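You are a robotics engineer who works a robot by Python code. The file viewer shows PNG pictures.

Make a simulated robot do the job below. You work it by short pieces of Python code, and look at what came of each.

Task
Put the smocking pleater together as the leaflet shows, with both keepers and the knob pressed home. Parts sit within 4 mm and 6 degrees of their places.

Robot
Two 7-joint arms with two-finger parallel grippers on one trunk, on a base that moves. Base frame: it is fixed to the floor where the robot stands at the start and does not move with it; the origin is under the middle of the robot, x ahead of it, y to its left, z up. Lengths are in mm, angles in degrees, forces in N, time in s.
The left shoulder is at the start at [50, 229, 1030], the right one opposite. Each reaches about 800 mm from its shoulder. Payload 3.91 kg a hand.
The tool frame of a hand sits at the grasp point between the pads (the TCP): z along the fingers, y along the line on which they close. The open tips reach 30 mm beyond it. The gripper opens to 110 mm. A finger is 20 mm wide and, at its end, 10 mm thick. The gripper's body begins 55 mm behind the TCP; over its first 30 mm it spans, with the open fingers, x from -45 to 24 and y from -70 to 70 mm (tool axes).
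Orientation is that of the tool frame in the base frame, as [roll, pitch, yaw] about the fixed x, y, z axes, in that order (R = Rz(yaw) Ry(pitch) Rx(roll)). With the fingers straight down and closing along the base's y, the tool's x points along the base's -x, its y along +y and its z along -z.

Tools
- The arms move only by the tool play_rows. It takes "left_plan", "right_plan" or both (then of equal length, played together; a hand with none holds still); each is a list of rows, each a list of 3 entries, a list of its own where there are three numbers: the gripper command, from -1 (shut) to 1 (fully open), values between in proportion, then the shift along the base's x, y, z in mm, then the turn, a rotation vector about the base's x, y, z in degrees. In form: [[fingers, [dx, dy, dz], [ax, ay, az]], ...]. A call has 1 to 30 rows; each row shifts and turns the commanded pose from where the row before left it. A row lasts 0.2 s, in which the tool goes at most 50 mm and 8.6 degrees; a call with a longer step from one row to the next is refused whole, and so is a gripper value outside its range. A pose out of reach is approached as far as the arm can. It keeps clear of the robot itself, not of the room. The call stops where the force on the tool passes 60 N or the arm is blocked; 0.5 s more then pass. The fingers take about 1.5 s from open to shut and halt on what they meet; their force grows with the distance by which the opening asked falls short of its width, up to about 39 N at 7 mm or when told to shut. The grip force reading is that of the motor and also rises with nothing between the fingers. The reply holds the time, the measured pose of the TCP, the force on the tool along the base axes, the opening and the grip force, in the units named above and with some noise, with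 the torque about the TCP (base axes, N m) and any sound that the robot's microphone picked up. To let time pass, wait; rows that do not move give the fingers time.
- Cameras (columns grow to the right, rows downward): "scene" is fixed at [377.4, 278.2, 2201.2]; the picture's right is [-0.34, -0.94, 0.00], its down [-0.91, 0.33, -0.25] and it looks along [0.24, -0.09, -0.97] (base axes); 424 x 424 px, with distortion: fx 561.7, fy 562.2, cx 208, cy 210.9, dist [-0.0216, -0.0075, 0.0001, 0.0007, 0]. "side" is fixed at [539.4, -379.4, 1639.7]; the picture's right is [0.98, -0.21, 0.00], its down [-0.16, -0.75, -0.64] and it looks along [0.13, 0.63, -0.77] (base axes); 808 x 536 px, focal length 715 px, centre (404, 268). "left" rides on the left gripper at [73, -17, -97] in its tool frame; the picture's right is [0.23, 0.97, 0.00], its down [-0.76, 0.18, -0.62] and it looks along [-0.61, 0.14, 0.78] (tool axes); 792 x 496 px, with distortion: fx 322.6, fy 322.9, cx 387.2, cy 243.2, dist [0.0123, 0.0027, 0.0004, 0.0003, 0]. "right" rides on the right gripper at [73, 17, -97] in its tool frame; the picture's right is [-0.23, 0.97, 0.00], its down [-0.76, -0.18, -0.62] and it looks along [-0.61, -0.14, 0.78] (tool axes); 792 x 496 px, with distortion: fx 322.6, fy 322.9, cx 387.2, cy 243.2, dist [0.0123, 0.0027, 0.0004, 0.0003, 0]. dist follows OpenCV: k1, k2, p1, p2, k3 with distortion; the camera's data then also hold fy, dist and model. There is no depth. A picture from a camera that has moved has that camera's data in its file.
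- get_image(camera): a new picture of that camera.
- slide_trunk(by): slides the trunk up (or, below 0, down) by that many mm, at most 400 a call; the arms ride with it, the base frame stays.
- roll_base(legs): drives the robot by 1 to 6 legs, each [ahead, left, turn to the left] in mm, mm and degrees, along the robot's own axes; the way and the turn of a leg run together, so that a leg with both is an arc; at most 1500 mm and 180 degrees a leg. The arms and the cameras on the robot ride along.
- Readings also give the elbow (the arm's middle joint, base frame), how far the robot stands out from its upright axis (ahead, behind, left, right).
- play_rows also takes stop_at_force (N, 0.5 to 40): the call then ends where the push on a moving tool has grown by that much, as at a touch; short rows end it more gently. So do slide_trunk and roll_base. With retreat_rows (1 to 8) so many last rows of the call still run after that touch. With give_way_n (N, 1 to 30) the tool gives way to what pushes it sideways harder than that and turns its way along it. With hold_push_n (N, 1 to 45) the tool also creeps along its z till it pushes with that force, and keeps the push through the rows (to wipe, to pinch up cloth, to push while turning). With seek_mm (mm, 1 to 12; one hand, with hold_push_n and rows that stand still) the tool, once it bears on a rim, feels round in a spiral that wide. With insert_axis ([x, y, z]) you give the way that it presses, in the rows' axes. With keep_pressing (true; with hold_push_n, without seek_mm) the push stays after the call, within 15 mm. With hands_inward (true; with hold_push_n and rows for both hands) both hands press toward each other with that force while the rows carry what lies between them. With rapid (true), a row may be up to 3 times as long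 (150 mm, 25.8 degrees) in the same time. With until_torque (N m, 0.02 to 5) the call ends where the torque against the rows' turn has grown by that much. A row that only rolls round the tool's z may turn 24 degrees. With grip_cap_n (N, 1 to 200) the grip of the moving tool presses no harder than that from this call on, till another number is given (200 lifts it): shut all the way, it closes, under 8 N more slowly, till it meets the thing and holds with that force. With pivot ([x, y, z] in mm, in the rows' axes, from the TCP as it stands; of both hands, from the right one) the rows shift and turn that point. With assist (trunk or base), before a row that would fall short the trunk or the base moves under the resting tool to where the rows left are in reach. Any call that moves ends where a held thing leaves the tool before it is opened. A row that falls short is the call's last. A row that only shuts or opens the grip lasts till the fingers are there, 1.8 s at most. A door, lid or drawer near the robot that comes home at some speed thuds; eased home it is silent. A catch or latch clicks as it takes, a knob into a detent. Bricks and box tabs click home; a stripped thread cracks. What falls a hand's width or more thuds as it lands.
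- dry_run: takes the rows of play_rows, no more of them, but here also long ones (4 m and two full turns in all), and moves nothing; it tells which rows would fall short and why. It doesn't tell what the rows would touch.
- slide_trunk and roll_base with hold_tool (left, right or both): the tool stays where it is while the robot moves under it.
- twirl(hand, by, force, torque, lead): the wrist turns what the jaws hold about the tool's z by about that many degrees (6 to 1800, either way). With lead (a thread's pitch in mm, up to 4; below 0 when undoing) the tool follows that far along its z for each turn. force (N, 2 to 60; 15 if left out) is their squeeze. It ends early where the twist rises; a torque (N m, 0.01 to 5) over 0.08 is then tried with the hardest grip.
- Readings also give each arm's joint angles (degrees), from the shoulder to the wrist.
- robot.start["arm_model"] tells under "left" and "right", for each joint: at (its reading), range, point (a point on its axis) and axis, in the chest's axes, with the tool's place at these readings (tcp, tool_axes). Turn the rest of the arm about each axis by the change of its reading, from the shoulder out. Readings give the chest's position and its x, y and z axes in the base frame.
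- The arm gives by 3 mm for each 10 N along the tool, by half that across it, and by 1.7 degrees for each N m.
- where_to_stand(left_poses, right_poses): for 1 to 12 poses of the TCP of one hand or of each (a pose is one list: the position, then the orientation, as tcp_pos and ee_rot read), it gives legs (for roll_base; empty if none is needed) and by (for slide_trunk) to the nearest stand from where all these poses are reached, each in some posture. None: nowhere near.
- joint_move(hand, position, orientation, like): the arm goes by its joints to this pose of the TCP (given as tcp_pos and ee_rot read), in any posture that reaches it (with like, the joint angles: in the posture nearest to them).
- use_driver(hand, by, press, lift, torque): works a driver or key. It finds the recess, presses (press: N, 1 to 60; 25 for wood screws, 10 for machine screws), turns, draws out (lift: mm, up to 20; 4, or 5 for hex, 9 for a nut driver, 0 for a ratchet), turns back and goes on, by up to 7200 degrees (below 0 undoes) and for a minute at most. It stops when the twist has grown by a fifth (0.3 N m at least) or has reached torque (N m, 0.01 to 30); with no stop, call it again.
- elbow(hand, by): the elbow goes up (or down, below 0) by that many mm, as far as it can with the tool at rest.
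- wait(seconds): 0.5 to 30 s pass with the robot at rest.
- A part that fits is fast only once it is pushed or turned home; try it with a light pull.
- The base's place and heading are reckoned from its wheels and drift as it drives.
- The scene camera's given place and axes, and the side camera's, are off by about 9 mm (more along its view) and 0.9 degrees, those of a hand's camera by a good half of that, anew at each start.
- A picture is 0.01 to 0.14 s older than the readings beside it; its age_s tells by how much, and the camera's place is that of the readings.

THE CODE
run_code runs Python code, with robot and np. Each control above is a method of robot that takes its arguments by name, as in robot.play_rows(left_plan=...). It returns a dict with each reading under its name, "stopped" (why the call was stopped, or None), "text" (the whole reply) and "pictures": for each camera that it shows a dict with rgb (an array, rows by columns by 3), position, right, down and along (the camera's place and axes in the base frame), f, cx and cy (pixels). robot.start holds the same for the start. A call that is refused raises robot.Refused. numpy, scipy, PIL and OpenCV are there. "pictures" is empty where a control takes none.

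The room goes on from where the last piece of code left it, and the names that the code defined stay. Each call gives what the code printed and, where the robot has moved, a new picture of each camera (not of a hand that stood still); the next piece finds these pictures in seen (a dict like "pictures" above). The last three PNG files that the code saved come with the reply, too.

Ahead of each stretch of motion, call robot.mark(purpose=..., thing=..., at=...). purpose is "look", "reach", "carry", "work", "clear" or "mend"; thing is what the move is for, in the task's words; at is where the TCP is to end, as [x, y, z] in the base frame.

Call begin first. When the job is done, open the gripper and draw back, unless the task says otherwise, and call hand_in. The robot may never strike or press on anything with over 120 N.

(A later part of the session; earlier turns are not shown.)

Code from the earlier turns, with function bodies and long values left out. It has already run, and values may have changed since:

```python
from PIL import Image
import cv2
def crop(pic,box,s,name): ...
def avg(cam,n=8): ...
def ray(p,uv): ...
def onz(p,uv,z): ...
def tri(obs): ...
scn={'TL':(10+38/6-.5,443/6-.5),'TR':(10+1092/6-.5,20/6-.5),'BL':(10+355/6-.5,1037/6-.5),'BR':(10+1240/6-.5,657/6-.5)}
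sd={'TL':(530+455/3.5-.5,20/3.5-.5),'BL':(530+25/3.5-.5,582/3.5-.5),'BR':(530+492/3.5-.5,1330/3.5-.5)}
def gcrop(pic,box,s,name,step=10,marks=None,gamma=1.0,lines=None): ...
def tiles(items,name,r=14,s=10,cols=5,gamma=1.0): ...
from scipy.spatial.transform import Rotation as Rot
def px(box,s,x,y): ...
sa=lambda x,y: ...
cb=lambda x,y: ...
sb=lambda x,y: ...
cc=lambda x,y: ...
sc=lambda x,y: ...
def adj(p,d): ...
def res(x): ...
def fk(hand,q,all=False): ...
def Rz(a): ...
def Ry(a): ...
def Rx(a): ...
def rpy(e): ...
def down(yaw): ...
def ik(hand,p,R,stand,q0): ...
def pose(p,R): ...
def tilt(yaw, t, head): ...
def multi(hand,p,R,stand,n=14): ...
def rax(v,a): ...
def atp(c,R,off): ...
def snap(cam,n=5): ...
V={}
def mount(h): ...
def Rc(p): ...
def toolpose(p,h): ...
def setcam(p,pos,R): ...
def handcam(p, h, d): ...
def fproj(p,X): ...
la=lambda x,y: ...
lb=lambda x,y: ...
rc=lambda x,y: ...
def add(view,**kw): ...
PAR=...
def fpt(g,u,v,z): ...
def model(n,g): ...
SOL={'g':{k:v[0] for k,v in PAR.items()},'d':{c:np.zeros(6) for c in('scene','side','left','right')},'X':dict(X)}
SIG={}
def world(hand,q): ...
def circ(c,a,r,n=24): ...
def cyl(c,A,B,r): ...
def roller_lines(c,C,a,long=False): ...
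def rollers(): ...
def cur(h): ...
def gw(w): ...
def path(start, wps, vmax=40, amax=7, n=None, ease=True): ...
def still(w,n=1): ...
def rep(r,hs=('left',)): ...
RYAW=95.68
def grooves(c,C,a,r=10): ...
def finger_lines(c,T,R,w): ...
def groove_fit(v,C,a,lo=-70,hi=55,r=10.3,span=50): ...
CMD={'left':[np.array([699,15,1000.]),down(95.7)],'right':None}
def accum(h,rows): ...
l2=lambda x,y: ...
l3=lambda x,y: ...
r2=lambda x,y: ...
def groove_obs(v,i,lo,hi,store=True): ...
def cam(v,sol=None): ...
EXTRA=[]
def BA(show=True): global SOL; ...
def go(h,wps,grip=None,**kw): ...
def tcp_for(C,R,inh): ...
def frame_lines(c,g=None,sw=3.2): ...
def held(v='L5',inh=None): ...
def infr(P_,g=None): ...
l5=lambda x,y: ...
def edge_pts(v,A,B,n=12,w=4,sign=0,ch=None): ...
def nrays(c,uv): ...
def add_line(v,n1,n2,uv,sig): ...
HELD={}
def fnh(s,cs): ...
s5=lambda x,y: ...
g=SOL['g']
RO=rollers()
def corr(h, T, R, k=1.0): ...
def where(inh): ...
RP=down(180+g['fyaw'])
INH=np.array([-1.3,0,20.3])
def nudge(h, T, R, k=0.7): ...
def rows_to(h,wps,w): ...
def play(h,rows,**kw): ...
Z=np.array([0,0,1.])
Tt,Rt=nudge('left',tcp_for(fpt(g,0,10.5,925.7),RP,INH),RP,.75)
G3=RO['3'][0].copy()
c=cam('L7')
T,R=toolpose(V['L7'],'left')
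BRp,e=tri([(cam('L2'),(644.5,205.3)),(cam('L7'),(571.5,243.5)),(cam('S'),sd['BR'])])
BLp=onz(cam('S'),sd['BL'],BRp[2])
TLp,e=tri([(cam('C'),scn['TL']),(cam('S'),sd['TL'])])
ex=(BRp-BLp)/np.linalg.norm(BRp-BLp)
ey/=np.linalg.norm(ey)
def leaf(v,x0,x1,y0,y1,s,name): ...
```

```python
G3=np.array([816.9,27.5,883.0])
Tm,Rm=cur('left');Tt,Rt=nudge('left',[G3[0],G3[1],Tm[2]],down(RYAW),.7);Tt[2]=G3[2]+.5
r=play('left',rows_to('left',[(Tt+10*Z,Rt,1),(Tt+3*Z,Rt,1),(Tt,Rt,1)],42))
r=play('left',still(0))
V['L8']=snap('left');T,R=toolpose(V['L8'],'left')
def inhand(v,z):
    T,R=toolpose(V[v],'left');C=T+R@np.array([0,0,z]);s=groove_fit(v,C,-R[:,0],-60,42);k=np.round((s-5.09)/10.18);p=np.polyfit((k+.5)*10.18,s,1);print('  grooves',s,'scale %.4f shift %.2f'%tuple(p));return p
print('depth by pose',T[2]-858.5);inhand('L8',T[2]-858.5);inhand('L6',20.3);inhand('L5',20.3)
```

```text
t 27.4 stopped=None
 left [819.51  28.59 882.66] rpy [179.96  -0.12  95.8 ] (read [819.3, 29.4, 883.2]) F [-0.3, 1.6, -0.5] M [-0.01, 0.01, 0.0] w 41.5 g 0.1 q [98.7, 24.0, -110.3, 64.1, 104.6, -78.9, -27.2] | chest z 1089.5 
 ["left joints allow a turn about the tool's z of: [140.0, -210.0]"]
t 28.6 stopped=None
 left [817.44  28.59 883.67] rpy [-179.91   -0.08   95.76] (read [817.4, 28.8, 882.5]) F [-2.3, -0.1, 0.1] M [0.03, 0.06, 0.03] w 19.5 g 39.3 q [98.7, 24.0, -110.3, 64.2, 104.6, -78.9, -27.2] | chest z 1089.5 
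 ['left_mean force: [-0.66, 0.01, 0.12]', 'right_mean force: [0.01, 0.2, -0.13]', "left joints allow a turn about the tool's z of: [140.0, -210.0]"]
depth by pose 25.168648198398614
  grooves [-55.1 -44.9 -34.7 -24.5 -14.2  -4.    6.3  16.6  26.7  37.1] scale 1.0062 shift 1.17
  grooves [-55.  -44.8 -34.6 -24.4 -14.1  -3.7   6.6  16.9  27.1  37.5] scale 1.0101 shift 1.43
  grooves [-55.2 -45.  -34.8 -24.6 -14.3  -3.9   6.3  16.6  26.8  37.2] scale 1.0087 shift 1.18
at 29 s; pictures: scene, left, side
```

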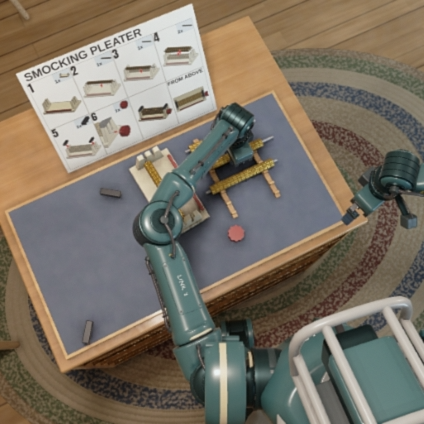

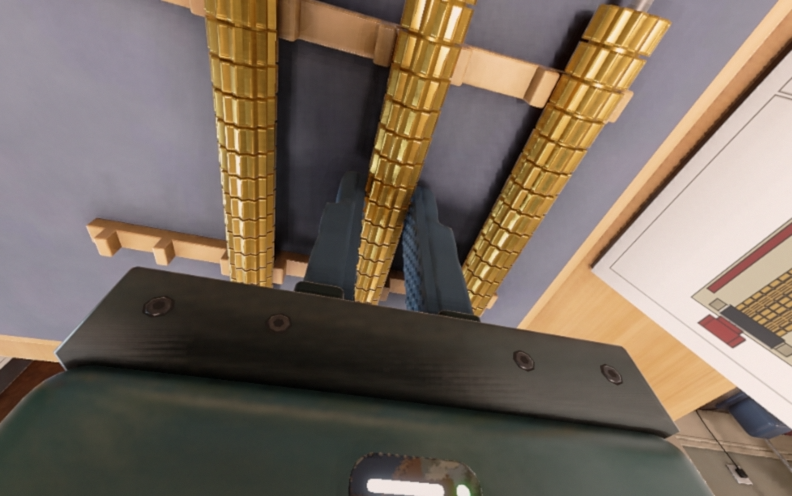

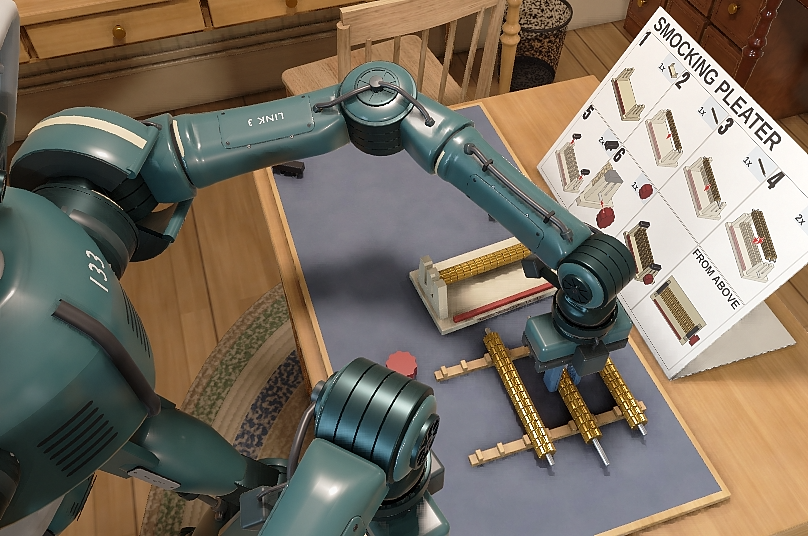

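```python
INH=np.array([-1.2,0,25.2]);U=Rz(g['fyaw'])[:,0];Vv=Rz(g['fyaw'])[:,1]
RT=rax(U,40)@RP
robot.mark(purpose='carry',thing='long-shaft roller',at=tcp_for(fpt(g,0,-10.7,878),RT,INH).tolist())
c0=CMD['left'][0].copy()
r=go('left',[(c0+[-1,0,40],down(RYAW),0,2),(c0+[-4,18,82],down(RYAW+12),0),(tcp_for(fpt(g,0,-30,952),rax(U,33)@down(180),INH),rax(U,33)@down(180),0),(tcp_for(fpt(g,0,-10.7,932),RT,INH),RT,0,1.4)])
where(INH);V['L9']=snap('left');V['S9']=snap('side');inhand('L9',25.2)
C,a=held('L9');C1=fpt(g,0,10.3,875)
c=cam('L9');gcrop(V['L9'],(250,0,650,320),4,'a.png',step=20,lines=frame_lines(c)+roller_lines(c,C,a,True)+roller_lines(c,C1,U))
c=cam('S9');gcrop(V['S9'],(400,180,590,340),8,'b.png',lines=frame_lines(c)+roller_lines(c,C,a,True))
```

```text
t 33.2 stopped=None
 left [785.98 182.28 951.01] rpy [ 140.04   -0.28 -169.13] (read [787.6, 183.4, 950.6]) F [-1.0, 1.3, -5.1] M [-0.06, -0.03, -0.01] w 19.5 g 39.0 q [112.5, 25.7, -129.8, 72.0, 103.5, -107.0, 64.8] | chest z 1089.3 
 ["left joints allow a turn about the tool's z of: [230.0, -110.0]"]
 cmd [786.72 181.17 951.3 ] [ 140.    -0.  -168.8] 20 rows
  roller mid [ -0.5   -9.49 931.68] far [ 93.5  -10.05 931.23] near [-94.5   -8.94 932.14]
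  grooves [-55.3 -45.1 -34.9 -24.7 -14.5  -4.2   6.3  16.4  26.7  37.1] scale 1.0085 shift 1.05
at 33 s; pictures: scene, left, side, a.png, b.png
```

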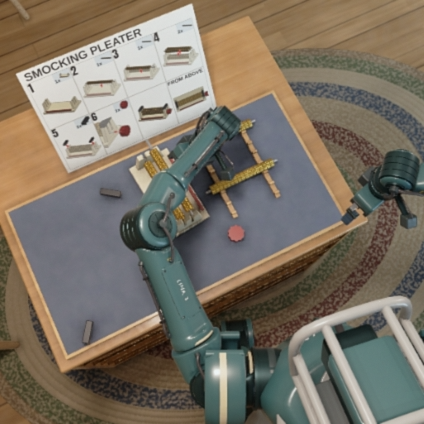

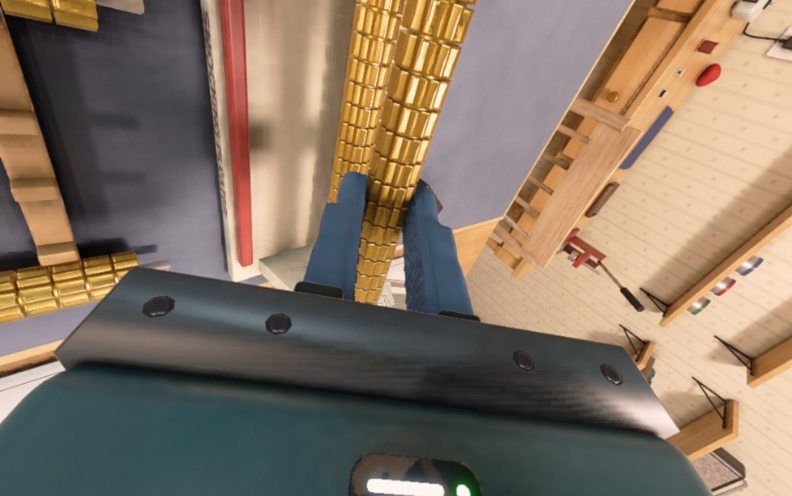

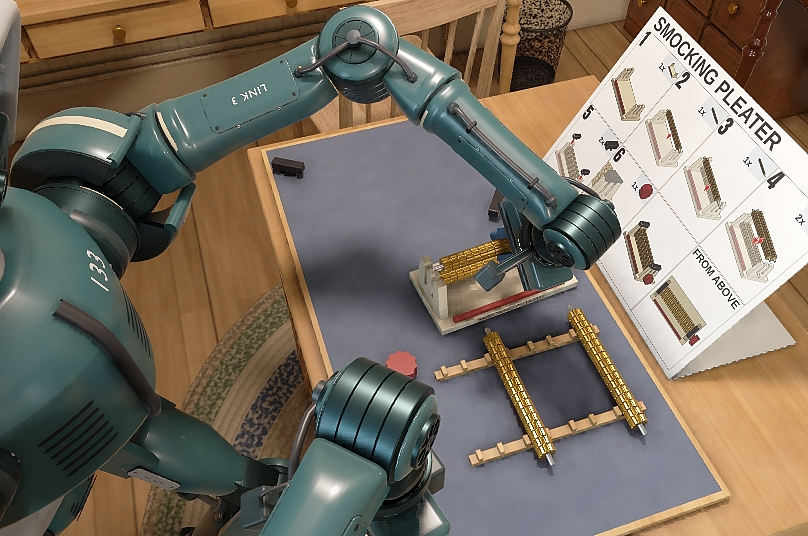

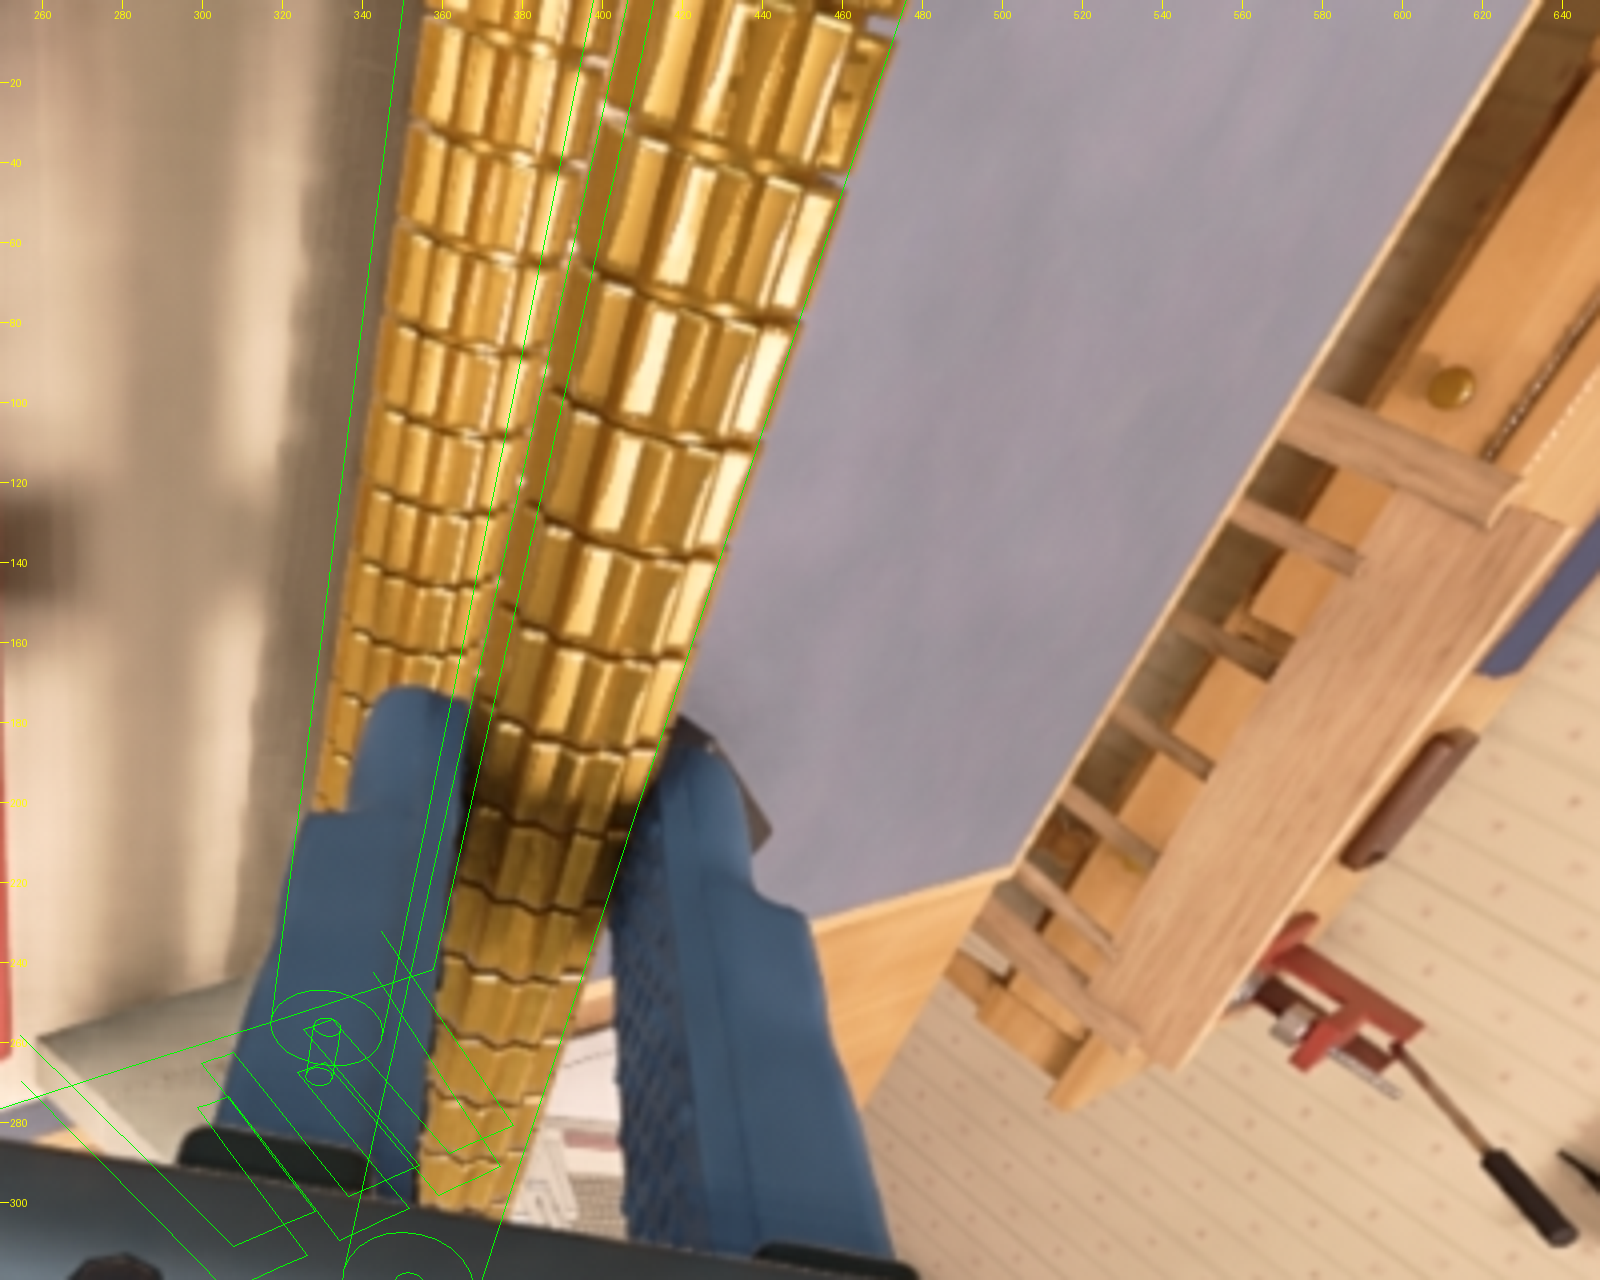

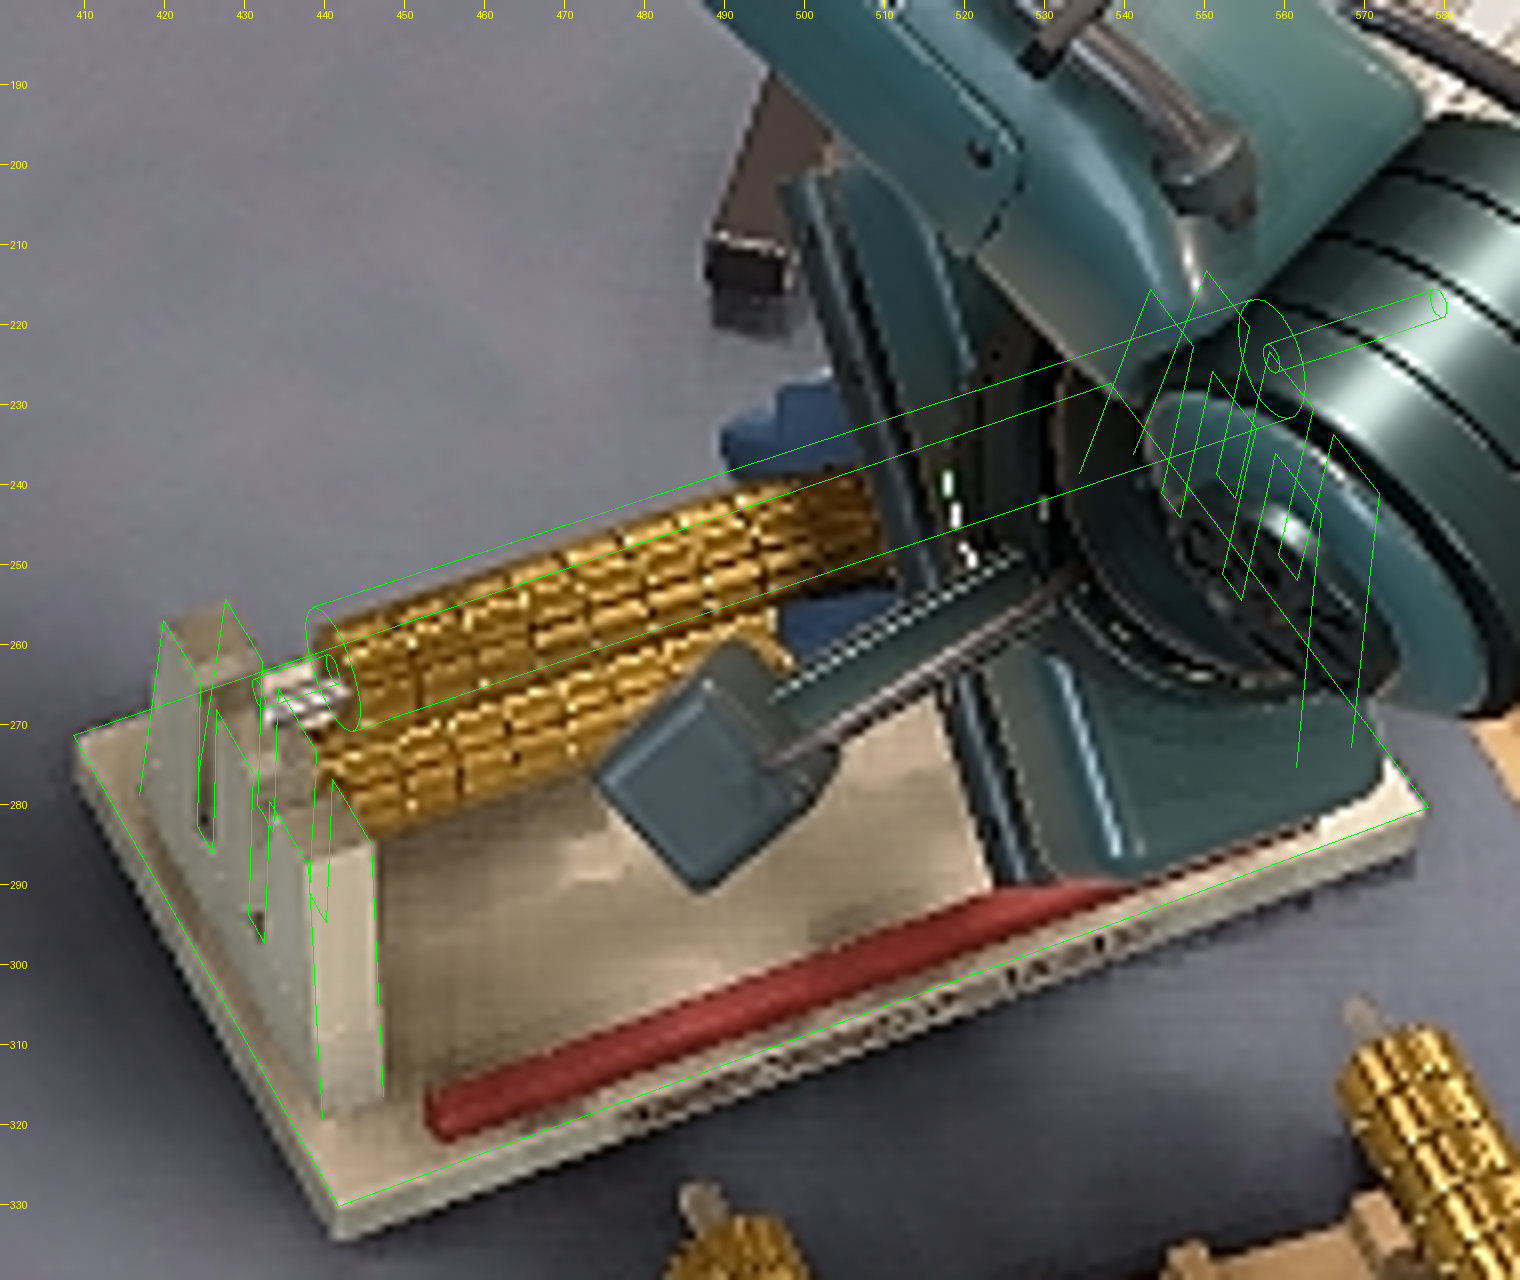

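```python
def pt(n): return SOL['X'][n] if n in SOL['X'] else model(n,SOL['g'])
c=cam('L9');ns=['fFF','cFibF','mFL','r2a'];uv=fproj(c,np.array([pt(n) for n in ns]));print(uv)
tiles([(V['L9'],u) for u in uv],'a.png',r=14,s=12)
V['C9']=snap('scene');c=cam('C9');gcrop(V['C9'],(130,135,220,245),12,'b.png',lines=frame_lines(c)+roller_lines(c,C,a,True))
c=cam('L9');gcrop(V['L9'],(0,0,330,320),4,'c.png',step=20,lines=frame_lines(c)+sum([roller_lines(c,RO[i][0],RO[i][1]) for i in '24'],[]))
```

```text
[[230.32 282.9 ]
 [254.67 258.38]
 [501.31 216.18]
 [133.61   4.78]]
at 33 s; pictures: a.png, b.png, c.png
```

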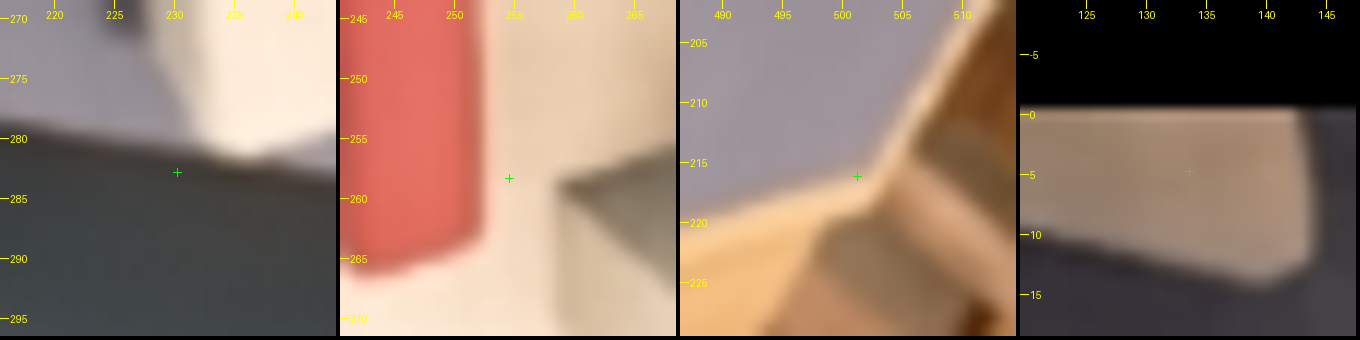

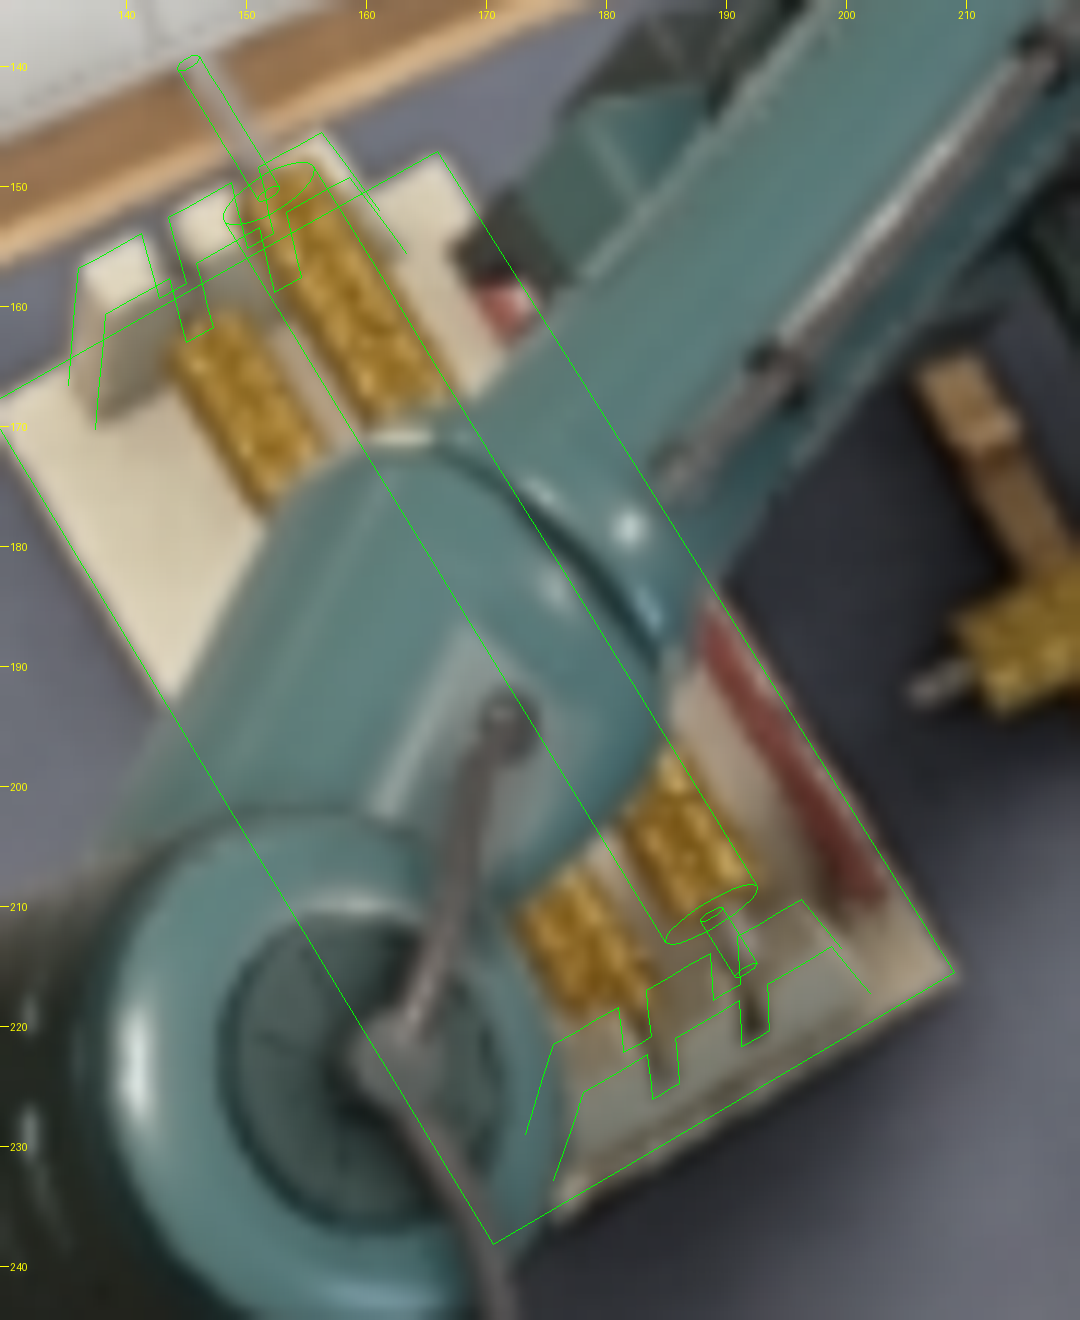

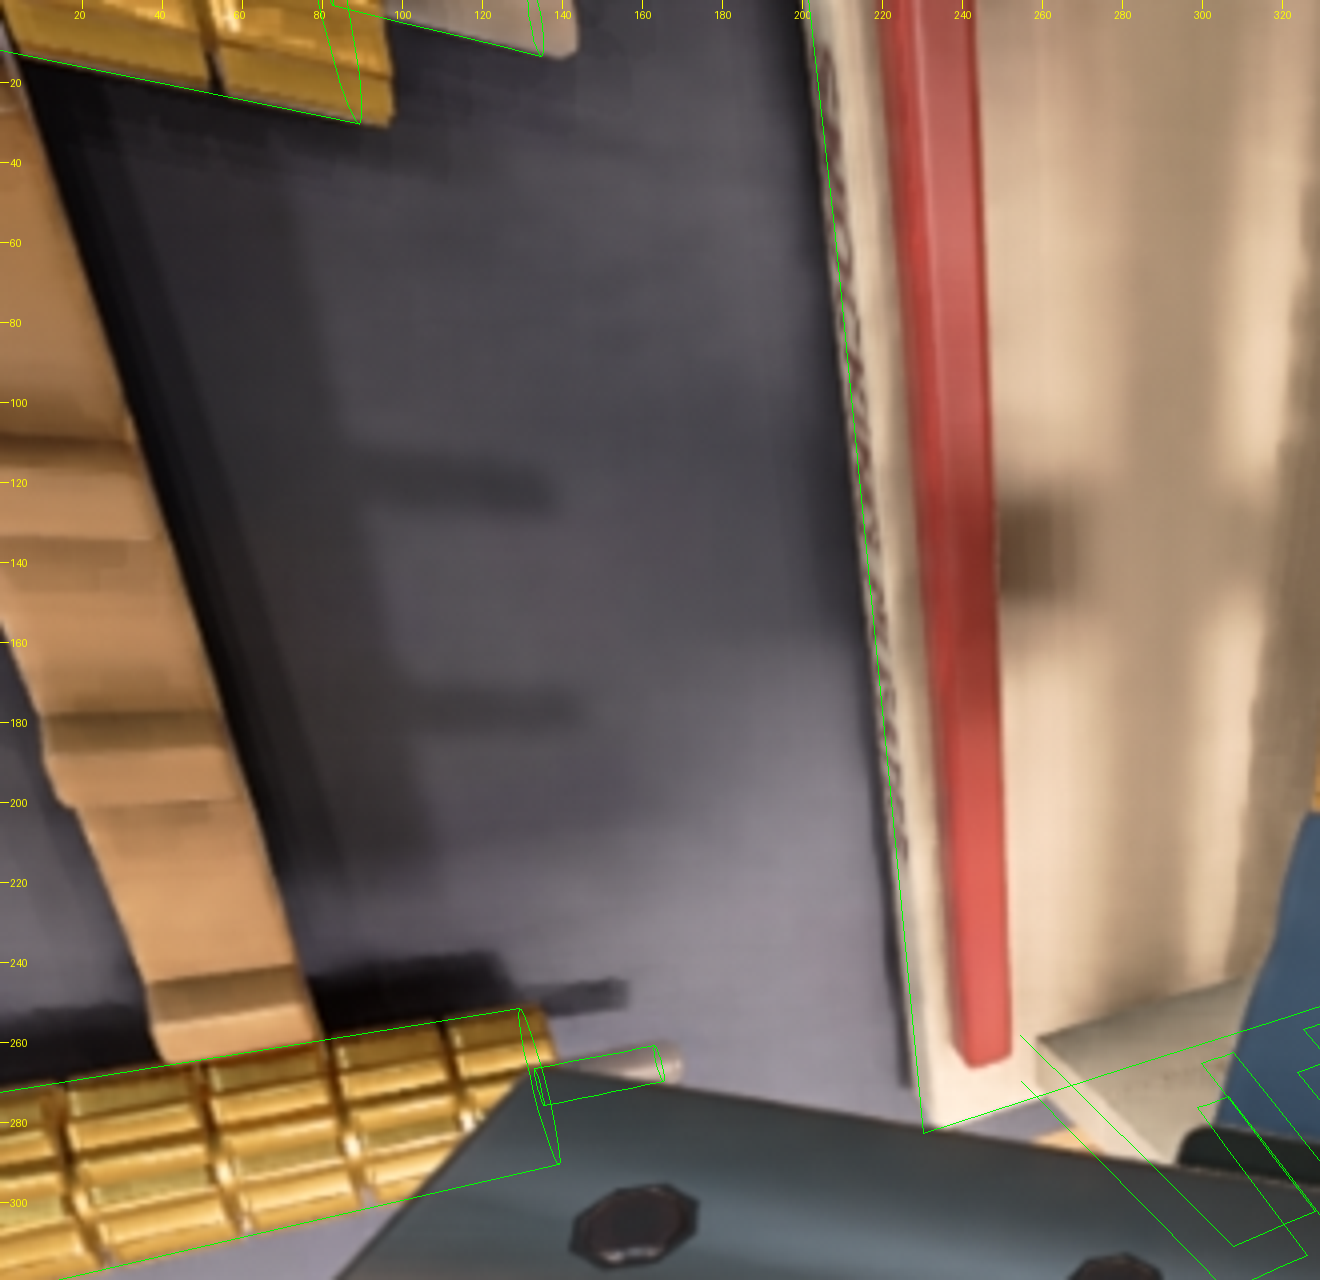

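```python
add('L9',fFF=(233.2,282.2),cFibF=(258.4,258.8),mFL=(501.9,215.7),r2a=(141.4,5.5),r4a=(168,264.6))
SIG['L9']=.7
add('L7',kC=(113.2,199.6),kD=(119.3,215.5));SIG['L7']=.8
for i in '234':groove_obs('L7',i,-60,20)
s9=lambda x,y:px((400,180),8,x,y)
HELD[('S9','L9')]=(INH.copy(),[(86.5,s9(340,690))])
import copy;SOLA=copy.deepcopy(SOL)
PAR['zt']=(30,4)
PAR['ddz']=(0,4)
def fnh(s,cs):
    r=[]
    for (v,lv),(inh,pts) in HELD.items():
        T,R=toolpose(V[lv],'left');c=cam(v,s);e=s['e'].get(lv,np.zeros(6));cp=np.array(V[lv]['position']);Q=Rot.from_rotvec(np.radians(e[3:])).as_matrix()
        dz=s['d']['left'][2]+3.99
        for x,uv in pts:r+=list((fproj(c,cp+e[:3]+Q@(T+R@(inh+[x,0,dz])-cp))[0]-uv)/.5)
    return np.array(r)
EXTRA[-1]=fnh
BA()
```

```text
cost 87.3 520
{'fx': (782.58, 0.36), 'fy': (207.54, 0.33), 'fyaw': (11.18, 0.09), 'pl': (104.81, 0.18), 'pw': (54.88, 0.13), 'pz': (856.07, 0.8), 'ci': (88.48, 0.23), 'co': (99.71, 0.21), 'cz': (913.51, 0.82), 'cv': (0.01, 0.21), 'wt': (28.38, 0.18), 'wb': (37.74, 0.2), 'hw': (9.64, 0.13), 'zt': (26.08, 0.86), 'dx': (0.32, 0.81), 'dy': (0.06, 1.35), 'dyaw': (0.12, 0.1), 'sv': (10.49, 0.31), 'sz': (875.26, 1.1), 'gp': (10.13, 0.02), 'ddz': (0.0, 4.0)}
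scene [ 2.96 -3.15 -4.19 -0.9   0.34 -0.41] +- [4.71 4.66 2.55 0.19 0.2  0.1 ]
side [-2.99 -5.03 -1.75 -0.24  0.62 -0.01] +- [1.72 1.19 1.79 0.09 0.11 0.08]
left [ 2.26  0.34 -7.18  0.25 -0.04 -0.57] +- [0.27 0.27 0.74 0.06 0.07 0.08]
right [-3.64 -6.21 -0.36 -0.07  0.37 -0.03] +- [0.36 0.34 0.92 0.1  0.12 0.09]
{'L': [0.05, -0.08, -0.02, -0.02, -0.0, -0.0], 'L1': [0.06, -0.13, 0.31, -0.03, -0.03, 0.02], 'L2': [0.03, 0.33, -0.1, 0.02, 0.0, -0.0], 'L3': [0.04, -0.05, 0.15, -0.01, -0.0, -0.01], 'L5': [-0.09, -0.36, -0.08, -0.03, 0.01, -0.0], 'L7': [0.04, 0.59, -0.25, 0.04, -0.02, -0.01], 'L9': [0.13, -0.09, -0.03, 0.01, -0.02, 0.01], 'R': [-0.18, 0.35, 0.08, 0.05, 0.0, 0.04], 'R1': [-0.2, -0.11, 0.4, -0.01, -0.02, -0.05], 'R2': [-0.7, -0.49, -0.32, -0.06, 0.09, -0.01]}
mNL [493.25 559.23 842.84]; mFL [873.9  599.35 842.82]; mFR [ 951.85 -140.52  842.81]; mNR [ 571.15 -180.46  842.87]; r1a [688.79 114.42 862.18]; r1b [708.19 -83.42 862.17]; r2a [747.76 120.81 862.23]; r2b [767.62 -77.25 862.17]; r3a [807.21 126.95 862.25]; r3b [829.06 -90.57 862.16]; r4a [866.69 133.13 862.17]; r4b [886.63 -64.36 862.22]; knob [626.13  88.24 866.49]; k1 [828.11 342.61 866.13]; k2 [526.5  495.02 866.83]; kA [666.36  78.3  849.67]; kB [667.17  65.98 849.54]; kC [678.54 -41.36 849.68]; kD [679.9  -53.09 849.59]; 
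worst [('R1', 'kB', [2.0, 0.1]), ('L7', 'kC', [0.6, -1.0]), ('L5', 'cFibF', [0.6, -0.9]), ('L1', 'sFiB', [-1.0, -0.2]), ('R1', '(-1, -1)', [1.0, 0.3]), ('L1', 'kC', [-0.8, 0.4]), ('R1', 'kD', [0.8, -0.2]), ('L5', 'fFF', [-0.7, -0.5]), ('L3', 'kA', [0.6, -0.6]), ('S', 'cFitF', [0.8, 0.0])]
at 33 s; pictures: none, as the robot has not moved
```

```python
g=SOL['g'];RO=rollers();RP=down(180+g['fyaw']);U=Rz(g['fyaw'])[:,0];Vv=Rz(g['fyaw'])[:,1];RT=rax(U,40)@RP
INH=np.array([-1.1,0,22.0]);where(INH);inhand('L9',22.0)
Tm,Rm=cur('left');Tt,Rt=nudge('left',tcp_for(fpt(g,0,-10.5,(Tm+Rm@INH)[2]),RT,INH),RT,.8)
r=play('left',rows_to('left',[(Tt-4*Z,Rt,1),(Tt-7*Z,Rt,1)],0));where(INH)
```

```text
roller mid [ -0.47 -11.32 934.14] far [ 93.53 -11.83 933.68] near [-94.46 -10.81 934.59]
  grooves [-55.1 -44.9 -34.7 -24.5 -14.3  -4.    6.4  16.6  26.9  37.3] scale 1.0083 shift 1.23
t 34.8 stopped=None
 left [787.2  181.4  943.88] rpy [ 139.8     0.01 -168.52] (read [787.6, 182.4, 944.3]) F [0.1, -0.3, -5.4] M [-0.05, 0.02, 0.01] w 19.5 g 38.7 q [111.6, 25.4, -129.8, 71.5, 103.2, -106.7, 65.4] | chest z 1089.3 
 ["left joints allow a turn about the tool's z of: [230.0, -110.0]"]
  roller mid [  0.49 -12.34 927.07] far [ 94.49 -11.85 927.09] near [-93.5  -12.83 927.05]
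at 35 s; pictures: scene, left, side
```

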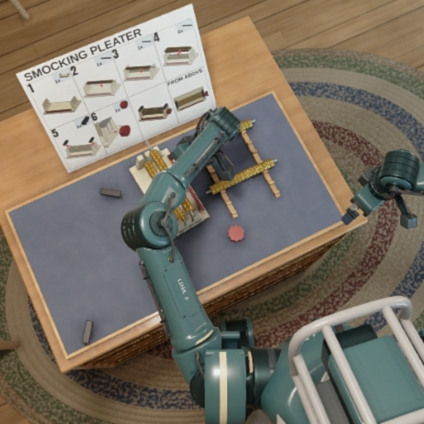

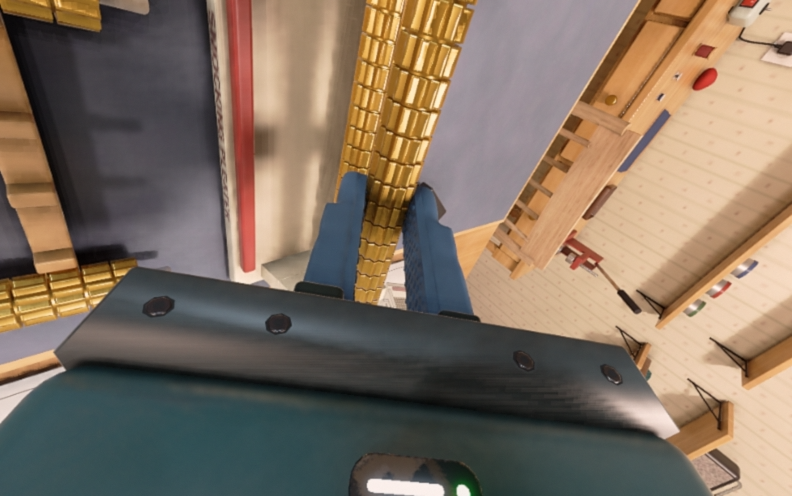

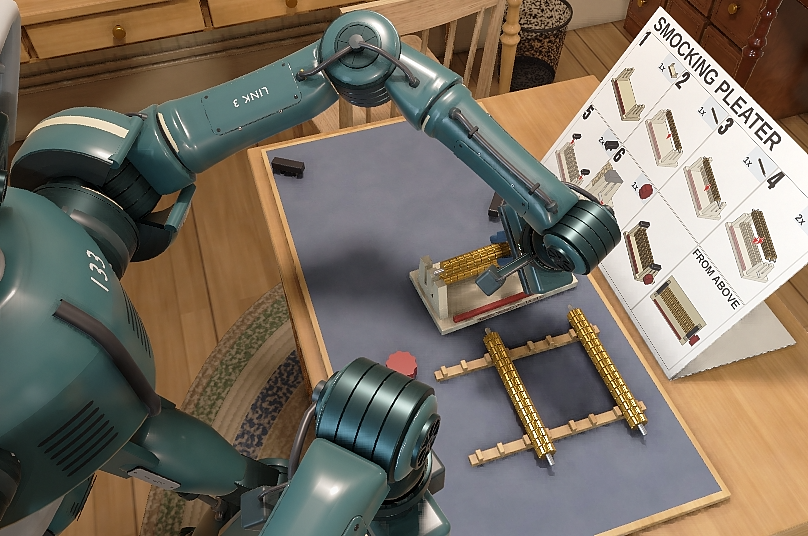

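```python
def lower(v,Rw,inh,z_end,zchk=919.5,f=6,u=0):
    Tm,Rm=cur('left');z=(Tm+Rm@inh)[2]
    Tt,Rt=nudge('left',tcp_for(fpt(g,u,v,z),Rw,inh),Rw,.9)
    d=z-zchk
    r=play('left',rows_to('left',[(Tt-d*.6*Z,Rt,1),(Tt-d*Z,Rt,1)],0),stop_at_force=f);where(inh)
    if r['stopped']:return r
    Tm,Rm=cur('left');C=Tm+Rm@inh;e=max(abs(infr(C+s*94*Rm[:,0])[1]-v) for s in(1,-1))
    if e>1.6 or abs(infr(C)[0]-u)>1.5: print('off line',e);return r
    Tt,Rt=nudge('left',tcp_for(fpt(g,u,v,C[2]),Rw,inh),Rw,.6);d=C[2]-z_end
    r=play('left',rows_to('left',[(Tt-3*Z,Rt,1),(Tt-d*Z,Rt,int(np.ceil((d-3)/4.2)))],0),stop_at_force=f);where(inh);return r
r=lower(-10.6,RT,INH,877)
```

```text
t 35.5 stopped=None
 left [786.04 183.79 936.28] rpy [ 139.65    0.02 -168.5 ] (read [786.2, 184.7, 936.5]) F [-0.1, 0.1, -5.5] M [-0.07, -0.01, 0.0] w 19.5 g 39.1 q [110.9, 25.7, -129.9, 71.9, 102.9, -106.1, 66.0] | chest z 1089.3 
 ["left joints allow a turn about the tool's z of: [240.0, -110.0]"]
  roller mid [ -0.19  -9.73 919.51] far [ 93.81  -9.2  919.54] near [-94.19 -10.26 919.49]
t 38.4 stopped=stopped in row 11 (left hand): the force on the tool changed by as much as was asked; the commanded pose now lies on the row's line, as far along as the tool got
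 left [787.67 183.35 898.83] rpy [ 140.21   -0.24 -168.88] (read [786.9, 183.3, 900.9]) F [-0.3, 0.1, -2.5] M [-0.01, -0.01, 0.04] w 19.5 g 39.0 q [106.8, 25.3, -130.3, 71.2, 101.6, -102.3, 66.9] | chest z 1092.0 
 ["left joints allow a turn about the tool's z of: [240.0, -100.0]", "stopped in row 11 (left hand): the force on the tool changed by as much as was asked; the commanded pose now lies on the row's line, as far along as the tool got"]
  roller mid [  1.35 -10.64 881.92] far [ 95.35 -10.74 881.52] near [-92.65 -10.54 882.31]
at 38 s; pictures: scene, left, side
```

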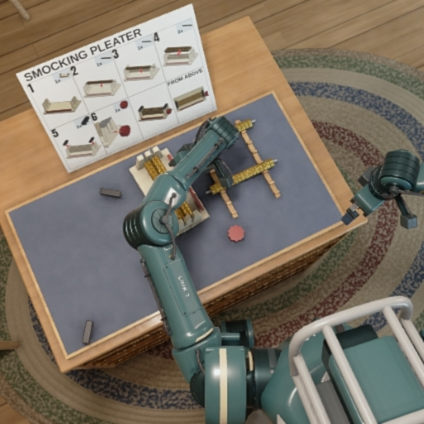

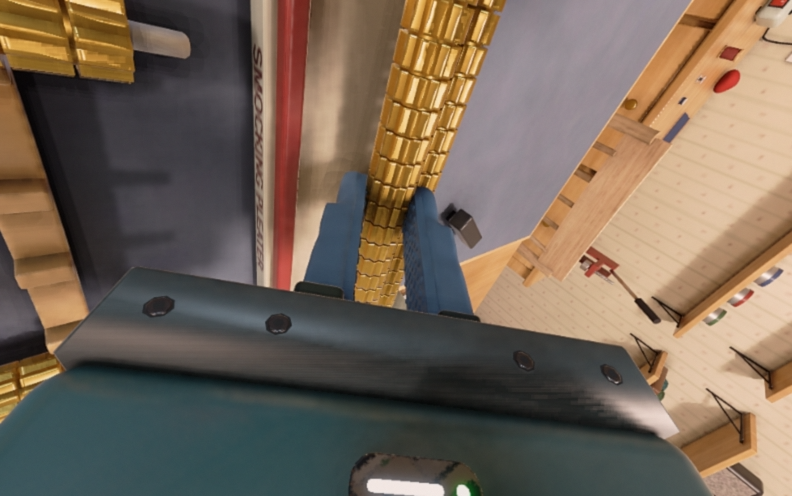

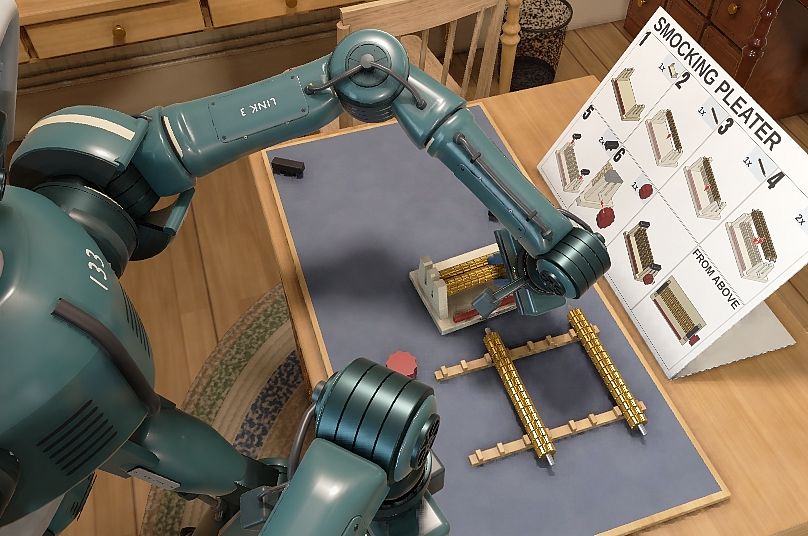

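```python
c0,R0_=CMD['left'][0].copy(),CMD['left'][1].copy()
robot.mark(purpose='clear',thing='long-shaft roller',at=(c0-R0_[:,2]*35).tolist())
r=play('left',still(30))
G2=RO['2'][0].copy();G2[2]=862.2+20.5;G2[:2]+=[-.3,-.4];print(G2)
robot.mark(purpose='reach',thing='third roller',at=G2.tolist())
Rm1=rax(U,25)@down(170)
r=go('left',[(c0-R0_[:,2]*32,R0_,30,1.6),(c0+[2,-55,52],Rm1,42),(G2+[2,12,55],down(RYAW+5),42),(G2+25*Z,down(RYAW),42,1.5)],amax=7.5)
V['L10']=snap('left');V['S10']=snap('side');V['C10']=snap('scene')
c=cam('L10');T,R=toolpose(V['L10'],'left')
gcrop(V['L10'],(200,0,792,320),2.8,'a.png',step=20,lines=sum([roller_lines(c,RO[i][0],RO[i][1],i=='3') for i in '24'],[])+finger_lines(c,T,R,41.5))
for i in '24':print(i,groove_fit('L10',RO[i][0],RO[i][1],-70,30))
c=cam('S10');gcrop(V['S10'],(400,195,600,340),8,'b.png',lines=roller_lines(c,fpt(g,0,-10.5,878.3),U,True)+roller_lines(c,fpt(g,0,10.5,878.3),U))
```

```text
t 39.8 stopped=None
 left [787.25 181.76 899.73] rpy [ 140.34    0.13 -168.91] (read [786.6, 183.1, 900.7]) F [-0.7, -1.4, 2.0] M [0.08, 0.08, 0.01] w 29.8 g 0.4 q [106.8, 25.5, -130.3, 71.6, 101.4, -102.0, 67.4] | chest z 1092.1 
 ['left_mean force: [-0.25, -0.35, -0.02]', 'right_mean force: [0.08, 0.16, -0.03]', "left joints allow a turn about the tool's z of: [240.0, -100.0]"]
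[757.39  21.38 882.7 ]
t 44.0 stopped=None
 left [756.36  21.81 907.42] rpy [-179.97    0.18   95.9 ] (read [757.5, 21.8, 909.3]) F [0.7, -0.9, 0.5] M [-0.01, -0.03, -0.03] w 41.8 g 0.0 q [102.6, 29.0, -108.0, 82.0, 102.8, -80.0, -14.2] | chest z 1090.9 
 ["left joints allow a turn about the tool's z of: [150.0, -190.0]"]
 cmd [757.39  21.38 907.7 ] [180.     0.    95.68] 18 rows
2 [-66.7 -56.5 -46.5 -36.4 -26.4 -16.3  -6.2   3.9  14.   24. ]
4 [-66.9 -56.7 -46.6 -36.4 -26.3 -16.2  -6.1   4.   14.2  24.3]
at 44 s; pictures: scene, left, side, a.png, b.png
```

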